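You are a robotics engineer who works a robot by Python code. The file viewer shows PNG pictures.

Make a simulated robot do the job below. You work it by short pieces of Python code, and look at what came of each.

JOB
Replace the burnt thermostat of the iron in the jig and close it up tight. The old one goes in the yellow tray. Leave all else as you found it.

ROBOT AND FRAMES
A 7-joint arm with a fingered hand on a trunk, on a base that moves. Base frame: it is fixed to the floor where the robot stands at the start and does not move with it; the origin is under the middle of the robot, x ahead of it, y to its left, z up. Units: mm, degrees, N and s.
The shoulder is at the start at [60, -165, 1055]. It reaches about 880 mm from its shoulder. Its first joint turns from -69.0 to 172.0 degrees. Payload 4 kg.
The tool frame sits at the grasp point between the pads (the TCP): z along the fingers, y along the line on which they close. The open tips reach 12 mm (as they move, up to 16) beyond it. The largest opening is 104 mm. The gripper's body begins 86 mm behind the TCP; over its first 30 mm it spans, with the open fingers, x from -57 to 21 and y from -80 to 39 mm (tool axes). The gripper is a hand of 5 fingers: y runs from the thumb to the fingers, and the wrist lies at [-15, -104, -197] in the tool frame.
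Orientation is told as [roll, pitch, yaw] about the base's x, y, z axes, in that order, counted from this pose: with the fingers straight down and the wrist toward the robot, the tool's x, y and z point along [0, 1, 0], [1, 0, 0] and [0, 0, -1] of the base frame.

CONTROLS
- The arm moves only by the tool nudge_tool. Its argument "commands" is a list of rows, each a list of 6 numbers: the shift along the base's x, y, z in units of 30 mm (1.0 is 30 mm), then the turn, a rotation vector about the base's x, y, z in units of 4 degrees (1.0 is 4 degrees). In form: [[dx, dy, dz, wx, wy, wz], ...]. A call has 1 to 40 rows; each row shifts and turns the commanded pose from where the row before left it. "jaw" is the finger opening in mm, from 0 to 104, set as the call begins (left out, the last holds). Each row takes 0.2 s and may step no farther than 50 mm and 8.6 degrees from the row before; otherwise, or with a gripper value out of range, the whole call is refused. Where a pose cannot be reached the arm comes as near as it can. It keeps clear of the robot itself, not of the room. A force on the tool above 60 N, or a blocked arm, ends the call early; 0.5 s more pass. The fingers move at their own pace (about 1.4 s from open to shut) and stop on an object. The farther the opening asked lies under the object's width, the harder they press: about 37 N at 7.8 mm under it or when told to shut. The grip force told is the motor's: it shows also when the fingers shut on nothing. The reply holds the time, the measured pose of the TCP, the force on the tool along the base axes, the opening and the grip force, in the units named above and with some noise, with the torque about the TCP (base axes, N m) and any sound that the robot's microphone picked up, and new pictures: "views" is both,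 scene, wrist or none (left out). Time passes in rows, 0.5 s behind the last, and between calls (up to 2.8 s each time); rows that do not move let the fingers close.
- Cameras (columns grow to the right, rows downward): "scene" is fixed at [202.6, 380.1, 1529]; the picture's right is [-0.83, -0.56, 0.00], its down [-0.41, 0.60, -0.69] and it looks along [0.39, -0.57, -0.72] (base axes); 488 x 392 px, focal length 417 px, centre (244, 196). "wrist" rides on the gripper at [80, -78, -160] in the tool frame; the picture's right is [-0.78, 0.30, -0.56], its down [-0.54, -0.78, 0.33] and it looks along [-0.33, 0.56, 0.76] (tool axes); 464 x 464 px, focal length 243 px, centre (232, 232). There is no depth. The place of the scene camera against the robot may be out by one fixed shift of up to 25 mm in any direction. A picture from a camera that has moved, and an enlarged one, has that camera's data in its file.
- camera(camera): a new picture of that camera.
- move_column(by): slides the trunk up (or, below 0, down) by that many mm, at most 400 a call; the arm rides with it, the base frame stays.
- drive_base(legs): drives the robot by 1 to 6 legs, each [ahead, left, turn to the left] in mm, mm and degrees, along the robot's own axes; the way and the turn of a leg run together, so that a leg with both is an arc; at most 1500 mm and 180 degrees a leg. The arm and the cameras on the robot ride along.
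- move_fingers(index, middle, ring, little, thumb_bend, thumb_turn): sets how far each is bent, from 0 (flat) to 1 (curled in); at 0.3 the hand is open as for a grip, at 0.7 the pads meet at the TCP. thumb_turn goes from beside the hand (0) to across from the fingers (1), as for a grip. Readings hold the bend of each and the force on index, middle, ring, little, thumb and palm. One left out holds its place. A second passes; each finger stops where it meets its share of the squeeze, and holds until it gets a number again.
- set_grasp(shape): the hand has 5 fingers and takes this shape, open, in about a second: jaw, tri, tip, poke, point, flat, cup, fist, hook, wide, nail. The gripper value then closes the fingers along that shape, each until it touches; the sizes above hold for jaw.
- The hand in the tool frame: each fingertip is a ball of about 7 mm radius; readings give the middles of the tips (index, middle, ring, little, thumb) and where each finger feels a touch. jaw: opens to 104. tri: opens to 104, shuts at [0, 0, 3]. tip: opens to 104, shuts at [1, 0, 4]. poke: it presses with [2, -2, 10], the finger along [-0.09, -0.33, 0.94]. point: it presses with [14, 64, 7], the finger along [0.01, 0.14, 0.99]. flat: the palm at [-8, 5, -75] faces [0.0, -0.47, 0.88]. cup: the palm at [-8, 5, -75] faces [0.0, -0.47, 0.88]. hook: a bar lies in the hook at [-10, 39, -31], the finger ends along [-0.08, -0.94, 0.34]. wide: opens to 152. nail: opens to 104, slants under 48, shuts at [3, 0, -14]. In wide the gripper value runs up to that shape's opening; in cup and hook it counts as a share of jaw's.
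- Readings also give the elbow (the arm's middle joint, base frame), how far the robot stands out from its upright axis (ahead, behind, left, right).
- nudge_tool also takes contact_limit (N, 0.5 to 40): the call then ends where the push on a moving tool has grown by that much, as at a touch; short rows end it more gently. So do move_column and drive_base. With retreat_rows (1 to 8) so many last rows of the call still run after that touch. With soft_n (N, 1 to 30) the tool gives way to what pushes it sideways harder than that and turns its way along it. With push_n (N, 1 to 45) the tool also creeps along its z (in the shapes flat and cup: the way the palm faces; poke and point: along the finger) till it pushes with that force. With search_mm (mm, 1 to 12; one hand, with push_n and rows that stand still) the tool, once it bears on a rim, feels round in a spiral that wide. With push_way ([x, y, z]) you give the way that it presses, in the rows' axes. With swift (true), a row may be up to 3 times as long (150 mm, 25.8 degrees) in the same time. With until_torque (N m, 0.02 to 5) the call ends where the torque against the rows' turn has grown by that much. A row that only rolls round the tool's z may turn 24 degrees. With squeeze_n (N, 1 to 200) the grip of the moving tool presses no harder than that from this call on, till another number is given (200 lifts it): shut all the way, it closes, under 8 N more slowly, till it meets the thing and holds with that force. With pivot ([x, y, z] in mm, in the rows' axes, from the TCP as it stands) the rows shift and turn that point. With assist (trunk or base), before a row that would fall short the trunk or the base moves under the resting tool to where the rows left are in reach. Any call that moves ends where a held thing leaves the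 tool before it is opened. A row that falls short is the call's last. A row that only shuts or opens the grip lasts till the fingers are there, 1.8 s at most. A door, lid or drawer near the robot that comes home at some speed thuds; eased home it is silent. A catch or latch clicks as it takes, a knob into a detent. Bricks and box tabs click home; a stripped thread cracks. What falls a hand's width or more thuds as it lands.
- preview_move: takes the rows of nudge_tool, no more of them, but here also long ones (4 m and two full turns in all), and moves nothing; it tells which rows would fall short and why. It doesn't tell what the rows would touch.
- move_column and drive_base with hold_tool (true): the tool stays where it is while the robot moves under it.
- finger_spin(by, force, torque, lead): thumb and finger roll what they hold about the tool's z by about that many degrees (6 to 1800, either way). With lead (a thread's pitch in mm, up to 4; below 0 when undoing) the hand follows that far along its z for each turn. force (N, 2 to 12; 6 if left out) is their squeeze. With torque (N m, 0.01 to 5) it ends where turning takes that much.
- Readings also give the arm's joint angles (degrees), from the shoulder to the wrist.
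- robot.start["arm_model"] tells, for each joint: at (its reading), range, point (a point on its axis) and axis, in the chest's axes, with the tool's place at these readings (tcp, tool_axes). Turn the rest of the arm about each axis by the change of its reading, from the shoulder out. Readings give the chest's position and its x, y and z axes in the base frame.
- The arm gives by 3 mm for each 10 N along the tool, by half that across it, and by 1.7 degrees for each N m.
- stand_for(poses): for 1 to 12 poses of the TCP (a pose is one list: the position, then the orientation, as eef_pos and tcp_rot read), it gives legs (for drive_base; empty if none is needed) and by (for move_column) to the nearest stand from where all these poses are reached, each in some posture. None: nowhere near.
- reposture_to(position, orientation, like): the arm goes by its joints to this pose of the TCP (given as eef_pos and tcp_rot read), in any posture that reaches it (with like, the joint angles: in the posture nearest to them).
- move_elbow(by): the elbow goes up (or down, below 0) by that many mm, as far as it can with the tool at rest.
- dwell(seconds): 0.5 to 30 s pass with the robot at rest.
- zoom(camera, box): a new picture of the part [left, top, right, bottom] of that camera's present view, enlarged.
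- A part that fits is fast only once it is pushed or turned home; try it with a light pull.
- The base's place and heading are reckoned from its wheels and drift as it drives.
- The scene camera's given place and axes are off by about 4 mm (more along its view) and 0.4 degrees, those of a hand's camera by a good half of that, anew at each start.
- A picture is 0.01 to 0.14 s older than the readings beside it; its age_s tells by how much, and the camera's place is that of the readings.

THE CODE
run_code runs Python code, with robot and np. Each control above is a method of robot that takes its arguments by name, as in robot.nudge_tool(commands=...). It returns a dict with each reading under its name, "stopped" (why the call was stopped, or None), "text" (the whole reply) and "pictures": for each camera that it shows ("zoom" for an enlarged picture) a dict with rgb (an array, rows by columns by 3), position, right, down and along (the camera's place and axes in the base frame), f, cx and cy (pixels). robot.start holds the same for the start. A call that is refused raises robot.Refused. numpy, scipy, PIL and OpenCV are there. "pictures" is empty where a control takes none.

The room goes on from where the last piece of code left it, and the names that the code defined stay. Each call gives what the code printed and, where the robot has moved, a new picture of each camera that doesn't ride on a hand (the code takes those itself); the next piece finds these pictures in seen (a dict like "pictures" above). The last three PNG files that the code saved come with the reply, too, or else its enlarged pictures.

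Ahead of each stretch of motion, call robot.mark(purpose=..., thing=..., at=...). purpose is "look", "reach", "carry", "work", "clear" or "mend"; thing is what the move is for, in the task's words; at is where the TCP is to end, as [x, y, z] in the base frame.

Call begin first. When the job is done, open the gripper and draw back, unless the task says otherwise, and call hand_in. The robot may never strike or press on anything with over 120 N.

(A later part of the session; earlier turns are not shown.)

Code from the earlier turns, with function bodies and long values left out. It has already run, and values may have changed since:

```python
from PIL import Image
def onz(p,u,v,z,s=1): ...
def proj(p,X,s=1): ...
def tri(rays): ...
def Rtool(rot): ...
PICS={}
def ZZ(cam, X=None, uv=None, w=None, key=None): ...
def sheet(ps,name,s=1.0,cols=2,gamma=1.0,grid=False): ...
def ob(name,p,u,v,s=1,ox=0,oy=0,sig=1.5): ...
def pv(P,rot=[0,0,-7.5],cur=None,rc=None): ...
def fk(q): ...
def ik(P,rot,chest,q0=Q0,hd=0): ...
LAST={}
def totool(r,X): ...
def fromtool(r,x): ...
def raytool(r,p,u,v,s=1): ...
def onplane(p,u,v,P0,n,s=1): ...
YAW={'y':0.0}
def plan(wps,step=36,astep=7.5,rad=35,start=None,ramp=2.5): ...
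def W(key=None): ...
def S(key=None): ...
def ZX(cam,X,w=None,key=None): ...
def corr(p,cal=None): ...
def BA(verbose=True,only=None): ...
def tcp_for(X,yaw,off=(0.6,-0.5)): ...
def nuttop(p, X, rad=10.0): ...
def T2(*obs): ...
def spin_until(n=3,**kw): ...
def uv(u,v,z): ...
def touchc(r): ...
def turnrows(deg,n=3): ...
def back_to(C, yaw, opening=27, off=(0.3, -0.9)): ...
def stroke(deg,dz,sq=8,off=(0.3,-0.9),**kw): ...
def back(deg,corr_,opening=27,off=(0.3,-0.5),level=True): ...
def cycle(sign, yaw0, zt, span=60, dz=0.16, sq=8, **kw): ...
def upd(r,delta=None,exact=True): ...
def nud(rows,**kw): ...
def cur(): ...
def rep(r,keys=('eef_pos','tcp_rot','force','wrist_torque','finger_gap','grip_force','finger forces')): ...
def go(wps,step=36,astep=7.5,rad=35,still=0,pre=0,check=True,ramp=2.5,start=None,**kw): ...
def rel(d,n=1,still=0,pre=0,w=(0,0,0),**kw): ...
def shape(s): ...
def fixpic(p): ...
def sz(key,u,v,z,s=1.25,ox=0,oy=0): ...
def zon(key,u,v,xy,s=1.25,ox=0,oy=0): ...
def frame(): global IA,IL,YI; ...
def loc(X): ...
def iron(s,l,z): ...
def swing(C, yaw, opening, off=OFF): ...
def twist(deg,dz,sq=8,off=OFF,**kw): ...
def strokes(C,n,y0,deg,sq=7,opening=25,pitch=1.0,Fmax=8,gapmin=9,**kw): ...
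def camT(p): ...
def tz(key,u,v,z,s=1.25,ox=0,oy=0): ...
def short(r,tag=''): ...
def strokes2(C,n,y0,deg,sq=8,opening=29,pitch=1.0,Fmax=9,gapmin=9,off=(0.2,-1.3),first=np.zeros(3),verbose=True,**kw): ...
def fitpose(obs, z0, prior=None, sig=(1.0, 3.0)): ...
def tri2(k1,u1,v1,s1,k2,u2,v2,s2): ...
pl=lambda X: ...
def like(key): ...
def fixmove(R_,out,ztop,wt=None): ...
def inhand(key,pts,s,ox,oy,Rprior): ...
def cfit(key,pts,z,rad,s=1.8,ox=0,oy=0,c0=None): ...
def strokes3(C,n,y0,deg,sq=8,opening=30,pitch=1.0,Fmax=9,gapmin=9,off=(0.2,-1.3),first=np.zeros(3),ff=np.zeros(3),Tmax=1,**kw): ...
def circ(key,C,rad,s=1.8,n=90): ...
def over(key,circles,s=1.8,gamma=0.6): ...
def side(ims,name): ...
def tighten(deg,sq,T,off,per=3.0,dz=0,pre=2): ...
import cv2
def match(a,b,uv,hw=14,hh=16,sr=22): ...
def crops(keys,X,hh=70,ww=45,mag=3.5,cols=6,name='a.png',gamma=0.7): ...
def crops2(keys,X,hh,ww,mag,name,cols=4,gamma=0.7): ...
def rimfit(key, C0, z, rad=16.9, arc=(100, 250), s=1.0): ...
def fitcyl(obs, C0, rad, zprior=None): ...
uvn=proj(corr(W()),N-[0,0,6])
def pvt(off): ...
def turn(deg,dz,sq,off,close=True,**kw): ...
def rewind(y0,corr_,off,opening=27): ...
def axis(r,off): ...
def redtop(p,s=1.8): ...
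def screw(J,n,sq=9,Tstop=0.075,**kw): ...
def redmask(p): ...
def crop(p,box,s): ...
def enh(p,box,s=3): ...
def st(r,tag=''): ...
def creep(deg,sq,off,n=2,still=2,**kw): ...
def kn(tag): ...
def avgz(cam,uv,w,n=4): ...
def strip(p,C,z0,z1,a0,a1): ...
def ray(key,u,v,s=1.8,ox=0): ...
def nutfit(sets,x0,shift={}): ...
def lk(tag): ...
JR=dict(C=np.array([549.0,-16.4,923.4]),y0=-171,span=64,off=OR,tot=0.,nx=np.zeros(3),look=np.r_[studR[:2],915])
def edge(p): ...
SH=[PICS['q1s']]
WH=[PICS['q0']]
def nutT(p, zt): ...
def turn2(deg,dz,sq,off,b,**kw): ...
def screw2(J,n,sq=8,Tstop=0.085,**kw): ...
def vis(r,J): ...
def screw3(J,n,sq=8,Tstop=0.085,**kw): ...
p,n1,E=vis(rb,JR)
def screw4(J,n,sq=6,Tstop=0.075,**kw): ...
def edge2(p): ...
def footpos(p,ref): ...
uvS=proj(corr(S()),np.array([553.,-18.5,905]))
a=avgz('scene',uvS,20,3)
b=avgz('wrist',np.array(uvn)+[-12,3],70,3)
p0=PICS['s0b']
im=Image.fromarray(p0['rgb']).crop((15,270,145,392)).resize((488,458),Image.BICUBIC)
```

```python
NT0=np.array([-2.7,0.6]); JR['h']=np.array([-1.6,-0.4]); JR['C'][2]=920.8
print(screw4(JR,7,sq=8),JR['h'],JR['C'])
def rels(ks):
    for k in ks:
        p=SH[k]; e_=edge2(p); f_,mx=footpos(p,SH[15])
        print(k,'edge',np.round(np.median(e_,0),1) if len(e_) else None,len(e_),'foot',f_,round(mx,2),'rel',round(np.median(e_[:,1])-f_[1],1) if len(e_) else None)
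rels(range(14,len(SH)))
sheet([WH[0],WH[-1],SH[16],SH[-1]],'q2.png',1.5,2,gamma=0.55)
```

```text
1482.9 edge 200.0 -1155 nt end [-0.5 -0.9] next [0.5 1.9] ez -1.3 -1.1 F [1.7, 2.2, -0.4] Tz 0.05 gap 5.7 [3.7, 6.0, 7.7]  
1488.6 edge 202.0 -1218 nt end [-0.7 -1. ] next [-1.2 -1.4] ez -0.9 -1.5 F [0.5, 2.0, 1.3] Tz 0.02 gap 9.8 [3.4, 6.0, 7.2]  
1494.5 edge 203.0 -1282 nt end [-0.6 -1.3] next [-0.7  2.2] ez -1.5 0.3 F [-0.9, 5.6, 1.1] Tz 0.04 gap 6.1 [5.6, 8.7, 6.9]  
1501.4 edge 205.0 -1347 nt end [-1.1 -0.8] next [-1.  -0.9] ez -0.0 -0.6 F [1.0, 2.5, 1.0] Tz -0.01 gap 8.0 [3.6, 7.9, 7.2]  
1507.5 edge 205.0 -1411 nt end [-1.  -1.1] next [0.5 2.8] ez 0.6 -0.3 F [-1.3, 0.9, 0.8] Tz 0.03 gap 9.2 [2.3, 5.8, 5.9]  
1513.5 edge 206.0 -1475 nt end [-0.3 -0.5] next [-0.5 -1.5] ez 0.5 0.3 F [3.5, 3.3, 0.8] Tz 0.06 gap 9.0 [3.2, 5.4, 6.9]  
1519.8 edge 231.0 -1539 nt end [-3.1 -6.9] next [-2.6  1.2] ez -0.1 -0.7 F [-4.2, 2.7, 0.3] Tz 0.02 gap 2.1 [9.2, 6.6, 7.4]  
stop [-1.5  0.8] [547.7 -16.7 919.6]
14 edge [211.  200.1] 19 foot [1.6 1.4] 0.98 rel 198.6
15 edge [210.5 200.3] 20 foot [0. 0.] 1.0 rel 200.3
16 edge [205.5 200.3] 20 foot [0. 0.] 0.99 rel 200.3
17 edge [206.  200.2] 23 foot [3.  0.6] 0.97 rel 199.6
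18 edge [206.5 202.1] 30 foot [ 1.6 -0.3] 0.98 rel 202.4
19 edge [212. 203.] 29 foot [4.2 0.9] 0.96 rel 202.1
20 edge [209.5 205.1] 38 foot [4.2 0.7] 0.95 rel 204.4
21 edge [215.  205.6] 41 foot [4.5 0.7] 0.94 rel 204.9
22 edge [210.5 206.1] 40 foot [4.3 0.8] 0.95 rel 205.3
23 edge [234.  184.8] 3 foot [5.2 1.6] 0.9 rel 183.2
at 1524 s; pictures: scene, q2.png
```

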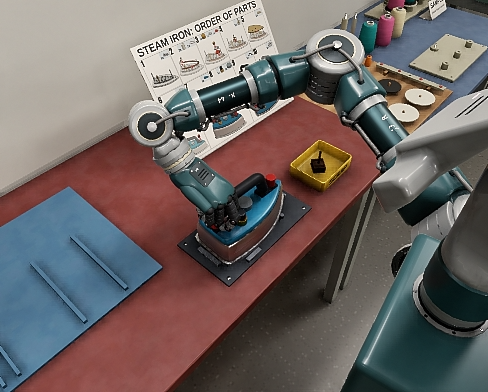

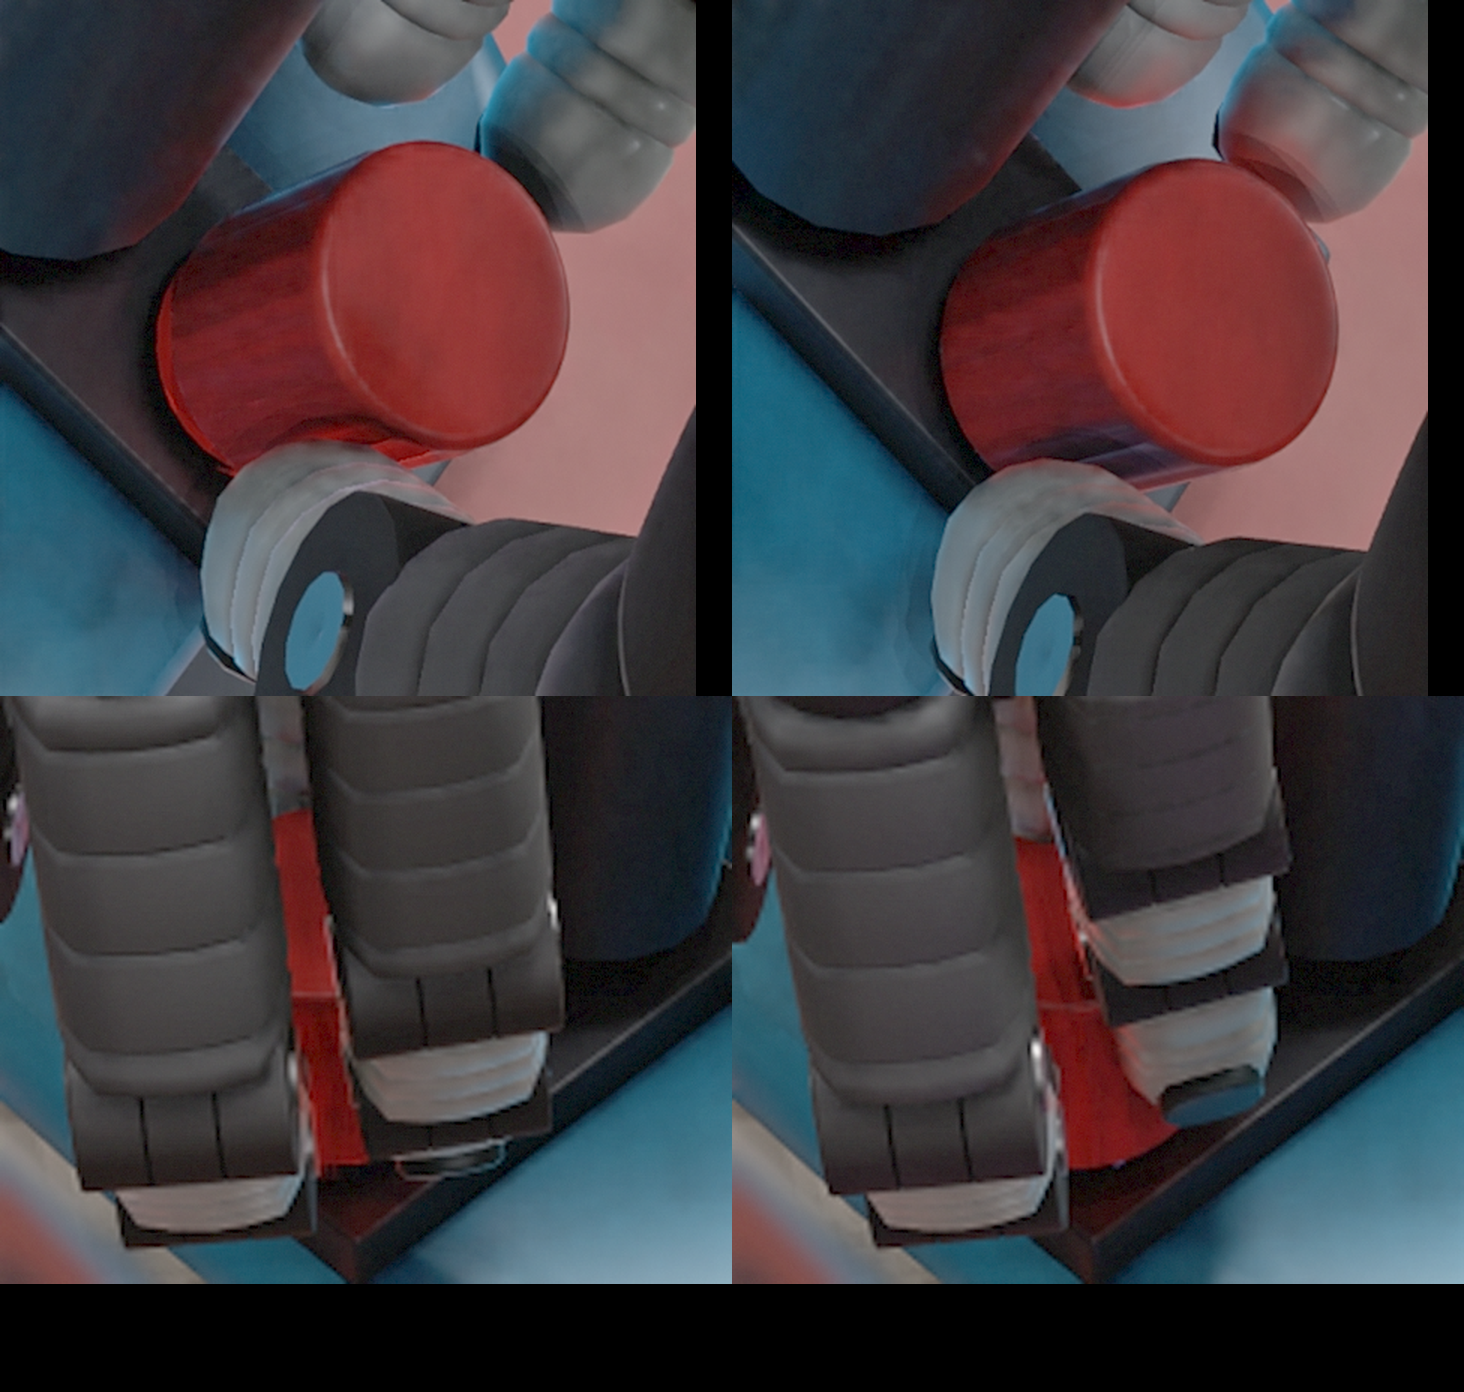

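```python
def screw5(J,n,sq=7,Tstop=0.07,per=6.5,**kw):
    for i in range(n):
        E=J['E']
        if np.linalg.norm(E[:2])>1.8:
            rb=nud([np.r_[0.75*E[:2]/30,0,0,0,0]]); p,n1,E=vis(rb,J); print('   centred',n1)
        b_=np.clip(0.6*E[:2]-0.6*J['h'],-1.6,1.6)
        m=int(np.ceil(J['span']/per)); y0=YAW['y']; deg=-J['span']
        rows=[[0]*6]+[[b_[0]/30/3*(k<3),b_[1]/30/3*(k<3),deg/360/30/m,0,0,deg/4/m] for k in range(m)]
        r=nud(rows,jaw=0,squeeze_n=sq,pivot=pvt(J['off']),**kw); YAW['y']=y0+deg/2; cur(); d=YAW['y']-y0
        J['tot']+=d; J['C'][2]=max(J['C'][2]+d/360,919.0)
        F=np.array(r['force']); p,n2,E2=vis(r,J); SH.append(ZX('scene',J['look'],w=30))
        if r['finger_gap']<6: E2[:2]=0
        print(r['time'],round(J['tot']),'nt end',n2,'F',r['force'],'Tz',r['wrist_torque'][2],'gap',r['finger_gap'],[r['finger forces'][k] for k in(0,1,4)],r['stopped'] or '',r.get('heard') or ''); rels([len(SH)-1])
        a_=np.clip(np.r_[0.45*E2[:2]+0.6*J['h'],0.35*E2[2]],-1.8,1.8)
        rb=rewind(J['y0'],a_,J['off'],opening=25); p,n1,E1=vis(rb,J); WH.append(p); J['E']=E1; print('   next',n1,round(E1[2],1))
        if np.linalg.norm(rb['force'])>3.5 or np.linalg.norm(E1[:2])>4: short(rb,'check'); return 'check'
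        if r['stopped'] or np.linalg.norm(F)>6.5 or r['finger_gap']<5.5 or r.get('heard') or r['wrist_torque'][2]>Tstop: return 'stop'
NT0=np.array([-2.4,0.6]); JR['h']=np.array([-1.3,0.2]); JR['span']=62
p,n1,JR['E']=vis(LAST['r'],JR); print(n1,JR['E'])
print(screw5(JR,4,sq=8))
sheet([WH[-2],WH[-1],SH[-2],SH[-1]],'q2.png',1.5,2,gamma=0.55)
```

```text
[-2.9  1.2] [-1.6  2.7 -0.7]
   centred [0.1 2.3]
1527.4 -1601 nt end [-0.3 -0.5] F [2.1, 1.8, 0.2] Tz 0.01 gap 9.4 [3.9, 6.8, 6.3]  
24 edge [207.  207.9] 15 foot [3.9 1. ] 0.98 rel 206.9
   next [-0.6 -1.2] -0.9
1533.6 -1663 nt end [-1.2  0.2] F [-1.7, -1.7, -0.8] Tz 0.0 gap 9.0 [4.1, 2.9, 4.9]  
25 edge [221.5 208.4] 36 foot [5.2 1.4] 0.91 rel 207.0
   next [0.2 1.2] -1.2
1540.2 -1725 nt end [-0.   0.8] F [0.4, -2.7, -0.5] Tz 0.03 gap 12.5 [4.2, 1.5, 5.9]  
26 edge [205.  208.2] 35 foot [3.  0.7] 0.99 rel 207.5
   next [0.7 1.6] -0.1
1546.3 -1788 nt end [-0.   0.3] F [-0.7, -1.0, 0.0] Tz 0.06 gap 12.2 [5.2, 2.4, 6.7]  
27 edge [211.5 209. ] 34 foot [4.  1.1] 0.97 rel 207.9
   next [0.3 1.1] -0.5
None
at 1549 s; pictures: scene, q2.png
```

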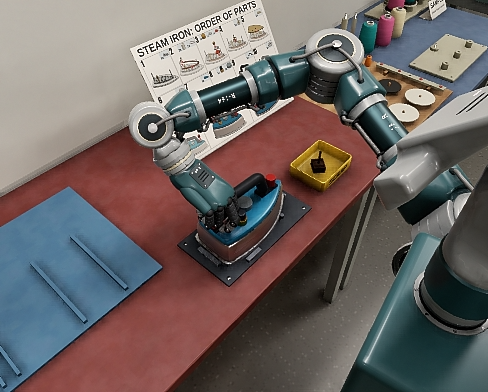

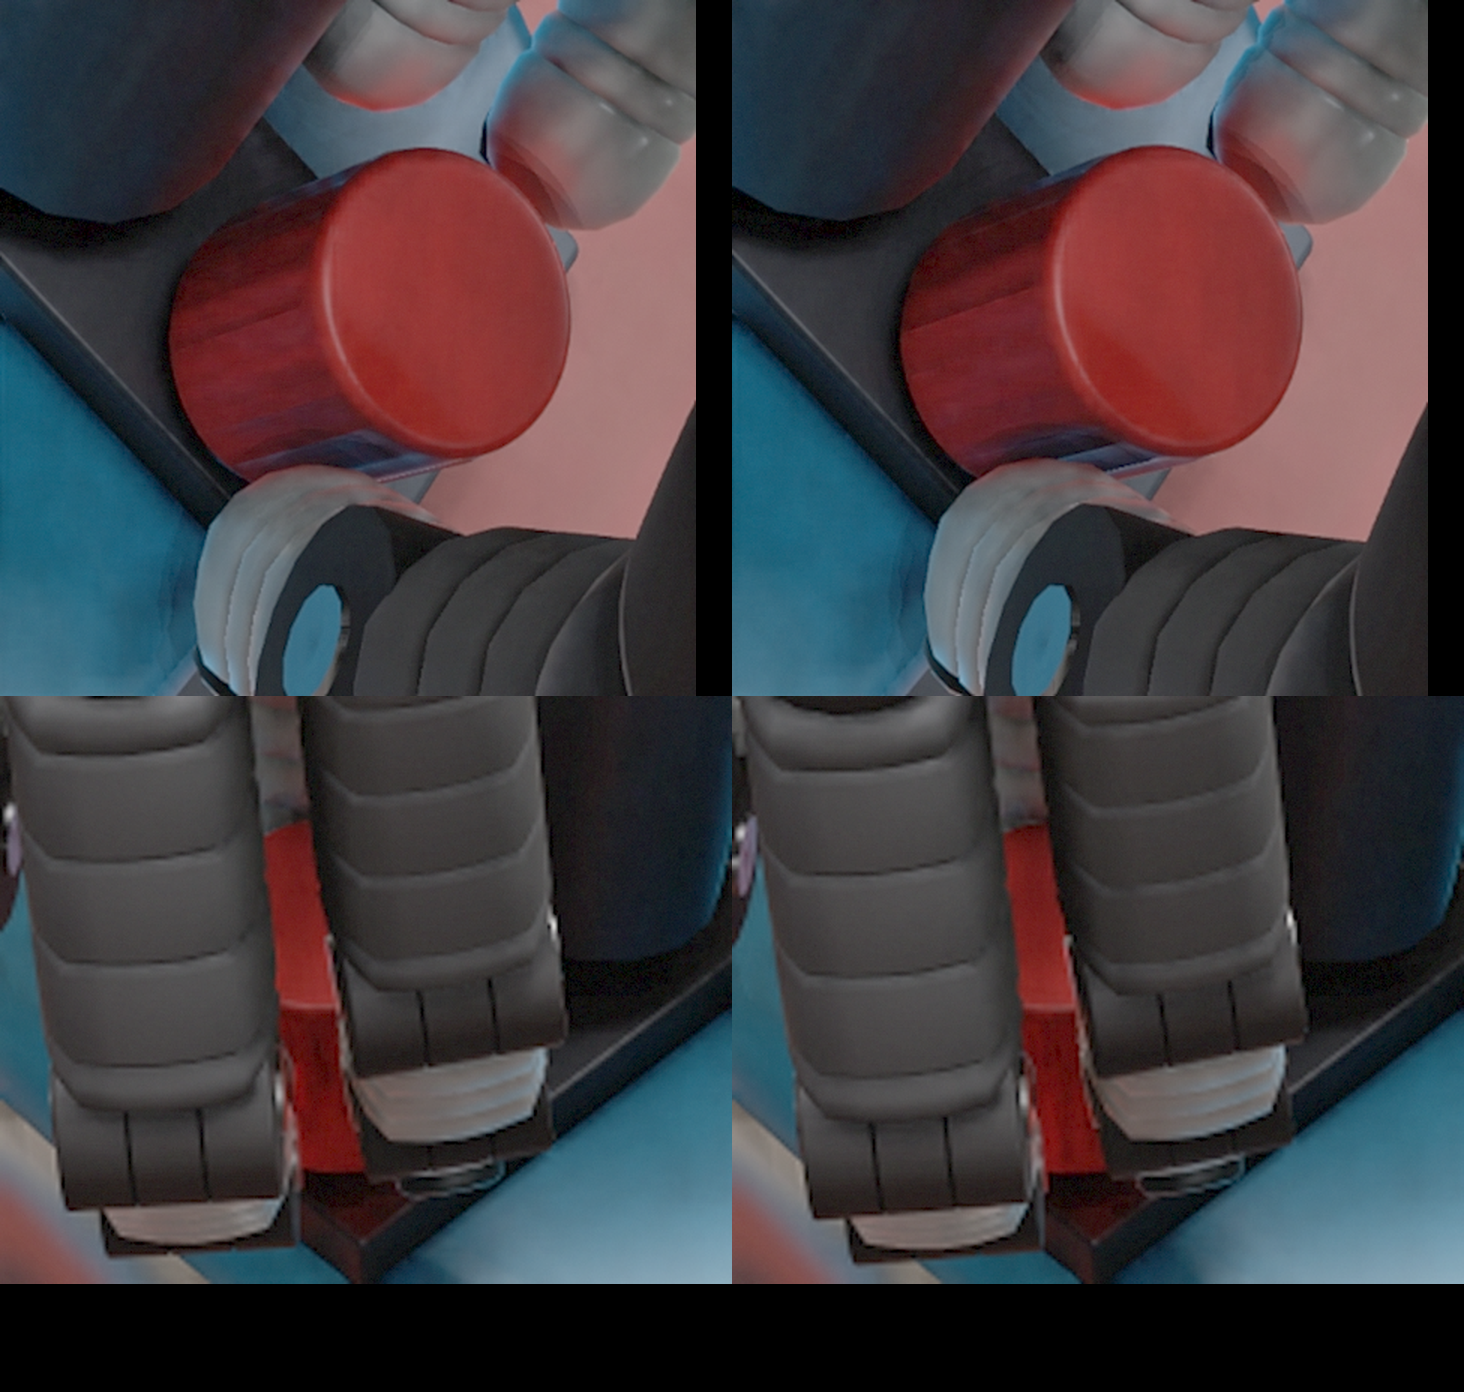

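```python
def home(J,sq,seg=12,nseg=5,T=0.17):
    E=J['E']; b_=np.clip(0.6*E[:2]-0.6*J['h'],-1.6,1.6); hi=0
    r=nud([[0]*6]*2,jaw=0,squeeze_n=sq); st(r,'shut')
    for s in range(nseg):
        y0=YAW['y']; m=4; sh=b_/m if s==0 else np.zeros(2)
        r=nud([[sh[0]/30,sh[1]/30,-seg/360/30/m,0,0,-seg/4/m]]*m,pivot=pvt(J['off'])); YAW['y']=y0-seg; cur(); J['tot']-=seg; st(r)
        hi+=r['wrist_torque'][2]>=T
        if r['finger_gap']<6 or np.linalg.norm(r['force'])>7.5 or r['stopped'] or r.get('heard') or hi>=2 or r['wrist_torque'][2]>0.23: break
    return r
def back(J,r):
    p,n2,E2=vis(r,J); SH.append(ZX('scene',J['look'],w=30)); rels([len(SH)-1])
    if r['finger_gap']<6: E2[:2]=0
    a_=np.clip(np.r_[0.45*E2[:2]+0.6*J['h'],0.35*E2[2]],-1.8,1.8)
    rb=rewind(J['y0'],a_,J['off'],opening=25); p,n1,E1=vis(rb,J); WH.append(p); J['E']=E1; print('end',n2,'next',n1,round(E1[2],1))
r=home(JR,13)
if r['wrist_torque'][2]<0.15 or r['finger_gap']<6: back(JR,r)
sheet([WH[-2],WH[-1],SH[-2],SH[-1]],'q2.png',1.5,2,gamma=0.55)
```

```text
shut 1550.6 [553.6, -16.1, 919.7] -173.2 F [2.0, 0.0, 1.0] T [-0.01, 0.01, -0.02] gap 9.7 ff [4.8, 5.1, 11.2] 
    tips [[8.4, 8.0, 2.7], [-9.2, 8.3, 3.1], [0.4, -15.4, 4.0]] tc [[6.7, 5.6, 2.8], [-5.2, 5.3, 9.8], [-0.7, -12.7, 2.4]]  
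 1551.8 [553.2, -16.6, 919.8] 175.1 F [2.0, -0.9, -0.7] T [0.06, 0.02, 0.05] gap 8.0 ff [5.4, 5.8, 11.1] 
    tips [[8.4, 5.5, 3.0], [-8.5, 8.0, 3.9], [-1.8, -14.7, 2.9]] tc [[7.1, 4.9, 4.1], [-5.4, 4.5, 10.5], [-1.9, -12.3, 1.4]]  
 1553.1 [553.1, -16.4, 919.9] 163.2 F [4.1, -0.8, 0.3] T [0.02, 0.0, 0.05] gap 7.2 ff [7.5, 7.1, 12.4] 
    tips [[8.4, 5.5, 3.0], [-9.0, 9.0, 4.4], [-2.8, -15.3, 3.5]] tc [[6.9, 5.1, 3.2], [-4.7, 6.1, 10.0], [-3.4, -11.8, 1.4]]  
 1554.2 [553.2, -16.0, 919.8] 151.5 F [4.6, 0.0, 0.5] T [0.05, 0.03, 0.17] gap 7.2 ff [6.6, 5.1, 12.5] 
    tips [[8.4, 5.5, 3.0], [-8.9, 7.9, 3.7], [-2.1, -14.6, 3.0]] tc [[7.0, 4.7, 2.5], [-5.0, 6.6, 10.7], [-1.6, -12.0, 2.5]]  
 1555.4 [553.7, -15.7, 919.9] 139.3 F [4.1, 1.2, 0.5] T [0.01, 0.01, 0.14] gap 7.3 ff [7.2, 5.6, 12.4] 
    tips [[8.4, 5.5, 3.0], [-10.0, 7.2, 3.0], [-2.1, -14.6, 3.0]] tc [[6.9, 4.7, 3.3], [-6.1, 5.6, 10.1], [-1.2, -11.4, 1.6]]  
 1556.5 [553.6, -16.7, 918.7] 127.5 F [2.9, 0.1, 0.0] T [0.05, 0.02, 0.21] gap 7.3 ff [7.9, 6.5, 11.9] 
    tips [[8.4, 5.5, 3.0], [-10.0, 7.2, 3.0], [-2.1, -14.6, 3.0]] tc [[7.0, 4.7, 2.5], [-6.0, 5.3, 10.2], [-0.8, -11.4, 2.2]]
at 1556 s; pictures: scene, q2.png
```

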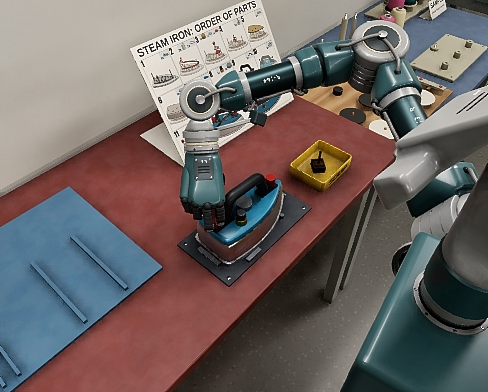

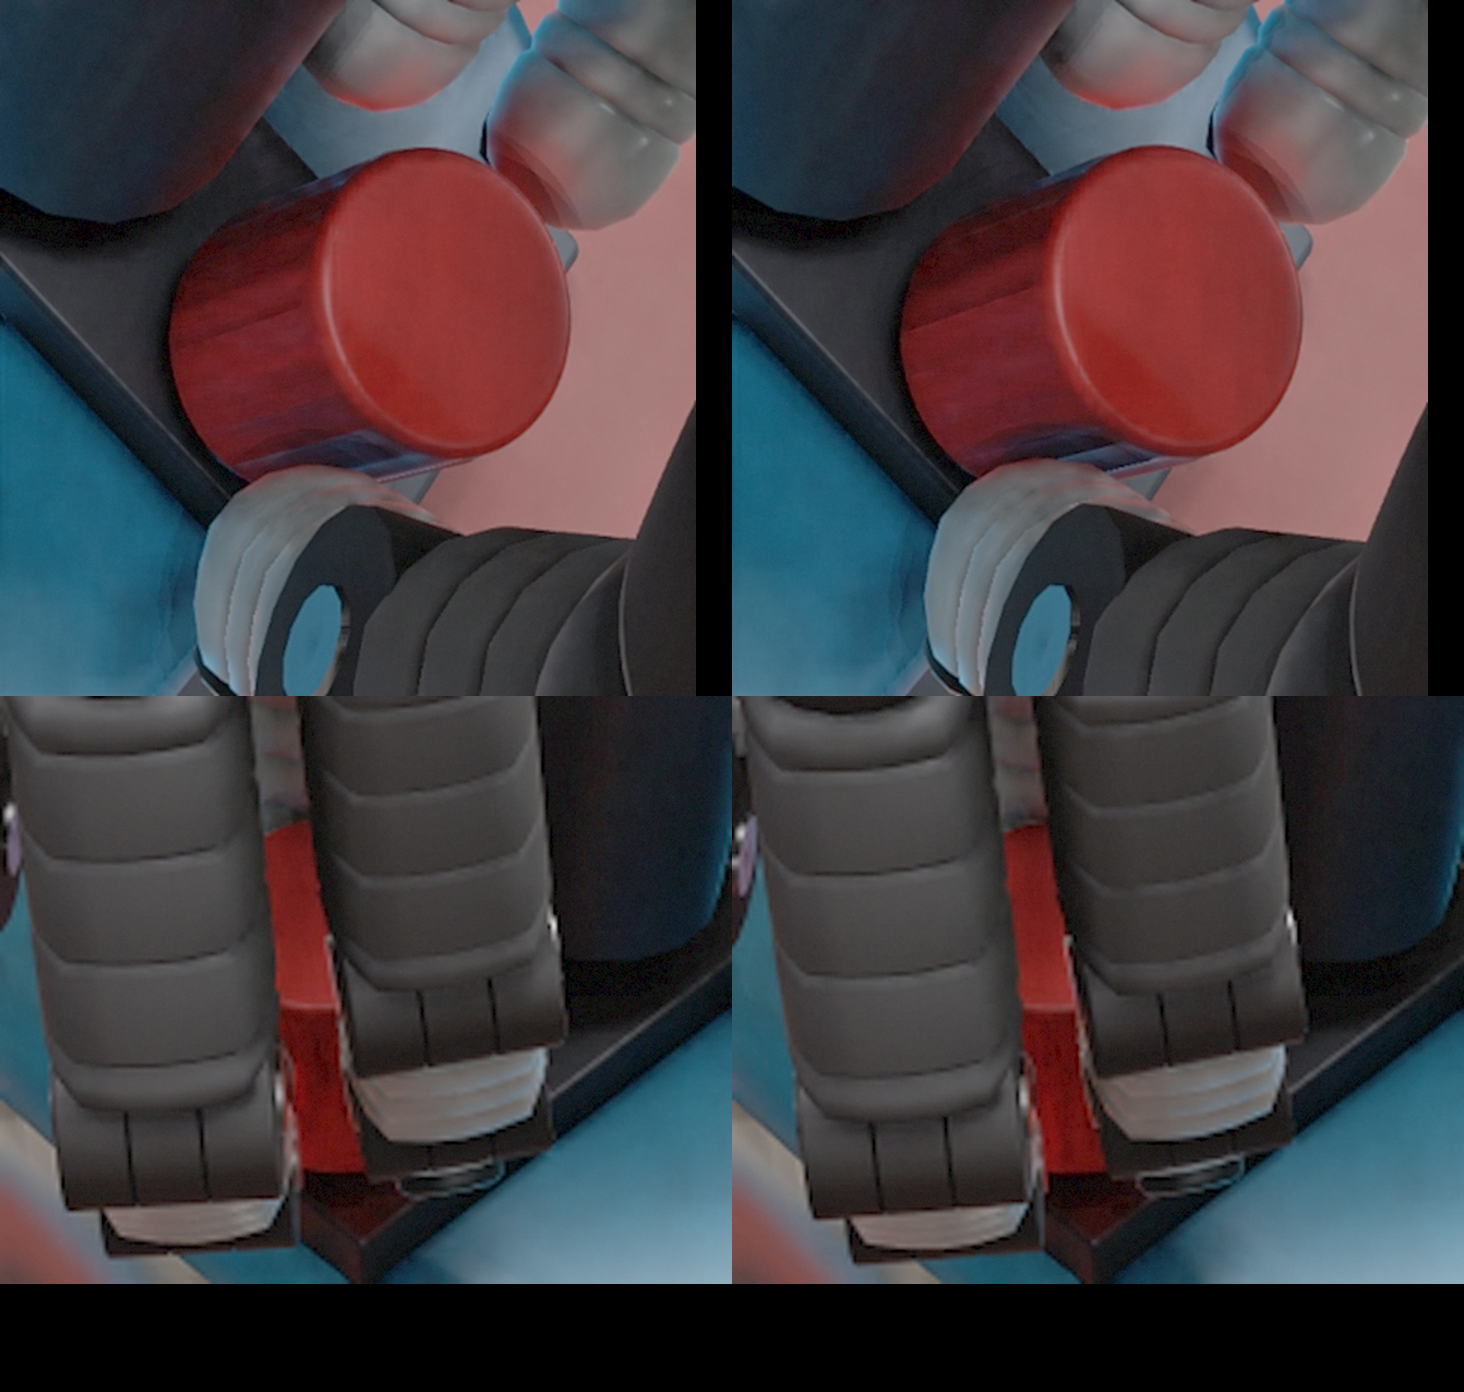

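```python
uvS=proj(corr(S()),np.array([553.,-17,912]))
k0=avgz('scene',uvS,20,4); w0=avgz('wrist',np.array(uvn)+[-5,3],50,3)
r=creep(-4,13,JR['off'],n=2,still=2); st(r)
k1=avgz('scene',uvS,20,4); w1=avgz('wrist',np.array(uvn)+[-5,3],50,3)
def enh2(p,box,s=4):
    im=p['rgb'][box[1]:box[3],box[0]:box[2],0].astype('float32'); im=cv2.resize(im,None,fx=s,fy=s,interpolation=cv2.INTER_CUBIC)
    return np.clip((im-20)*3.2,0,255).astype('uint8')
Image.fromarray(np.vstack([enh2(k0,(150,170,310,290)),enh2(k1,(150,170,310,290))])).save('k3.png')
sheet([dict(rgb=q['rgb'].astype('uint8')) for q in (k0,w0,k1,w1)],'k3b.png',1.5,2,gamma=0.5)
```

```text
1557.6 [554.6, -15.3, 919.5] 123.2 F [6.1, 2.7, -0.2] T [0.09, -0.05, 0.15] gap 7.2 ff [11.8, 12.3, 11.9] 
    tips [[8.9, 7.7, 2.3], [-9.4, 7.7, 2.8], [-1.0, -14.5, 3.3]] tc [[8.4, 6.0, 3.7], [-3.8, 6.1, 9.7], [-0.2, -12.5, 1.7]]
at 1558 s; pictures: scene, k3.png, k3b.png
```

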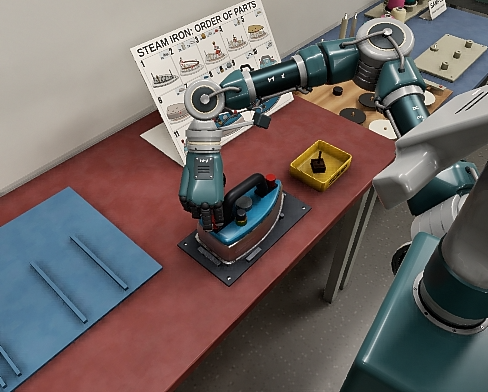

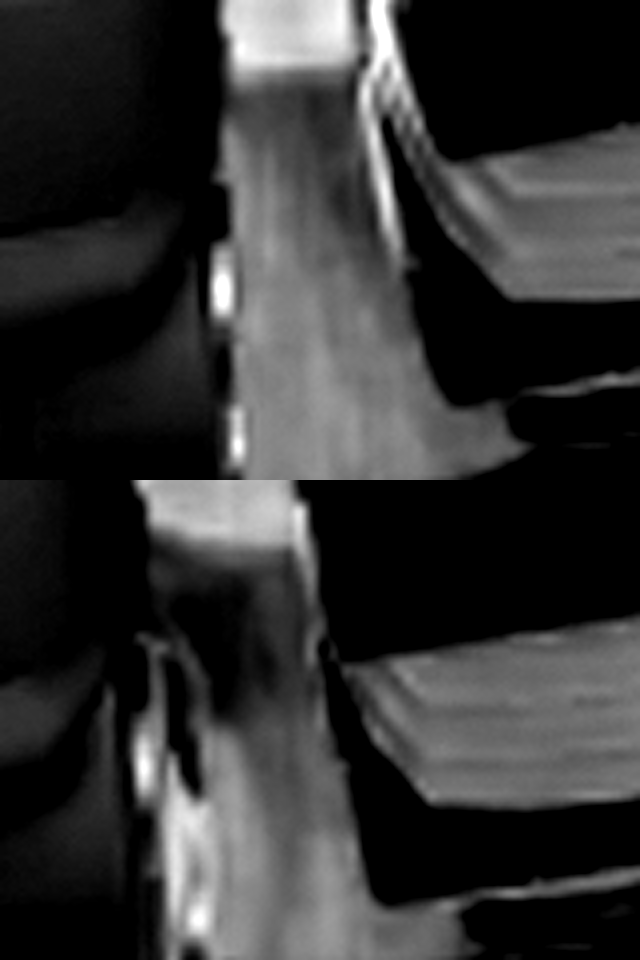

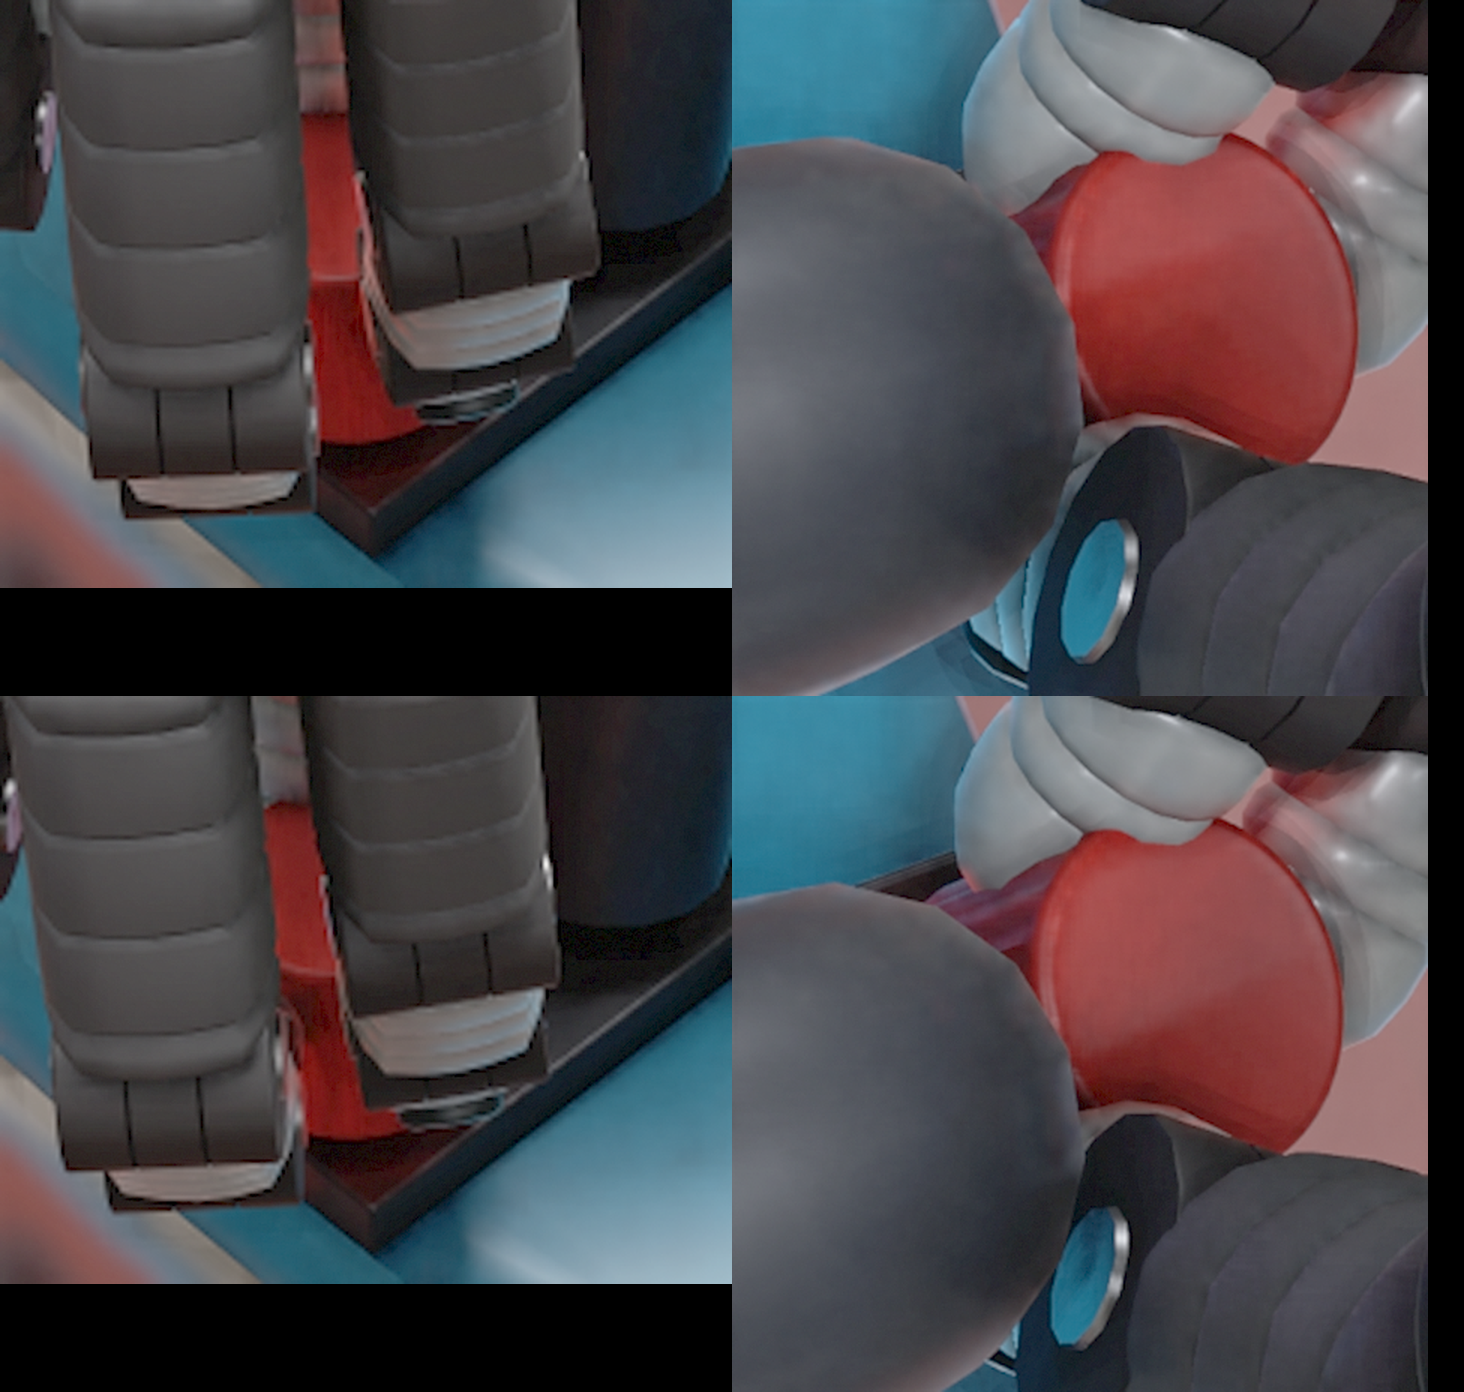

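```python
back(JR,LAST['r'])
wA=avgz('wrist',np.array(uvn)+[-8,3],50,4)
r=home(JR,13,seg=8,nseg=3,T=0.16)
wB=avgz('wrist',np.array(uvn)+[-8,3],50,4)
sheet([dict(rgb=q['rgb'].astype('uint8')) for q in (wA,wB)],'k4.png',1.8,2,gamma=0.5)
```

```text
28 edge [203.5 210.1] 26 foot [4.1 1.8] 0.97 rel 208.3
end [ 0.  -0.4] next [-0.5 -1.3] -0.5
shut 1562.6 [551.7, -17.8, 918.9] -173.2 F [1.4, 3.5, 3.0] T [0.18, -0.04, -0.02] gap 1.4 ff [0.0, 0.0, 0.0] 
    tips [[9.0, 6.6, 5.3], [-9.1, 5.6, 5.9], [0.4, -17.5, 3.5]] tc None  
 1563.9 [554.3, -16.0, 921.8] 179.2 F [5.3, 5.6, 3.4] T [0.0, 0.03, 0.1] gap 0.1 ff [11.0, 15.0, 13.1] 
    tips [[11.0, 9.1, 5.5], [-9.8, -6.2, -0.9], [1.1, -10.2, 2.6]] tc [[9.7, 7.8, 5.2], [-6.5, -1.1, 2.9], [0.9, -7.7, 2.4]]
at 1564 s; pictures: scene, k4.png
```

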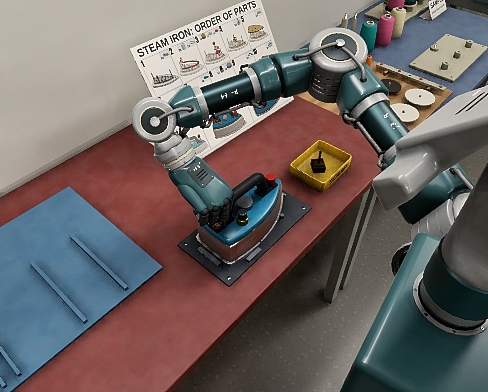

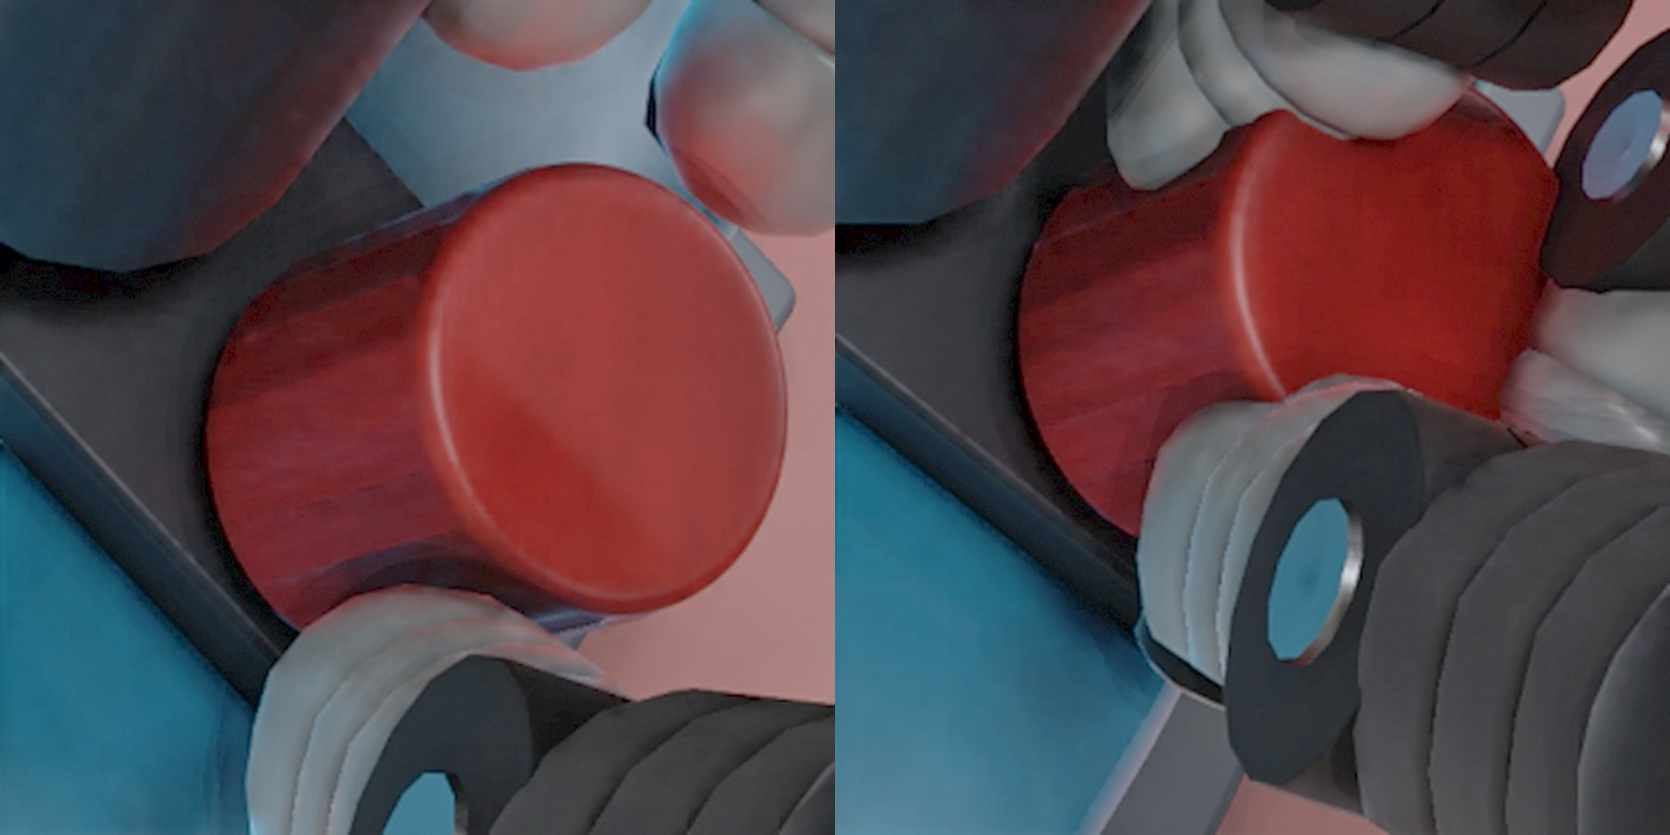

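```python
robot.mark(purpose='mend',thing='rear cap nut',at=[553,-17,920])
r=nud([[0,1.0/30,0,0,0,0],[0,0.5/30,0,0,0,0],[0]*6],jaw=26); st(r)
p,n1,E1=vis(r,JR); print(n1,E1)
wC=avgz('wrist',np.array(uvn)+[-8,3],50,4); a=like('m1s2')
sheet([dict(rgb=q['rgb'].astype('uint8')) for q in (wA,wC)]+[a],'k4.png',1.8,2,gamma=0.5)
```

```text
1565.9 [553.7, -13.8, 919.3] 179.0 F [-0.2, 0.3, 0.5] T [0.03, 0.0, 0.02] gap 27.2 ff [0.0, 0.0, 0.1] 
    tips [[9.1, 20.1, 4.4], [-8.8, 19.5, 3.5], [0.0, -20.8, 3.1]] tc None  
[3.1 4.9] [-5.  -3.1 -0.3]
at 1566 s; pictures: scene, k4.png
```

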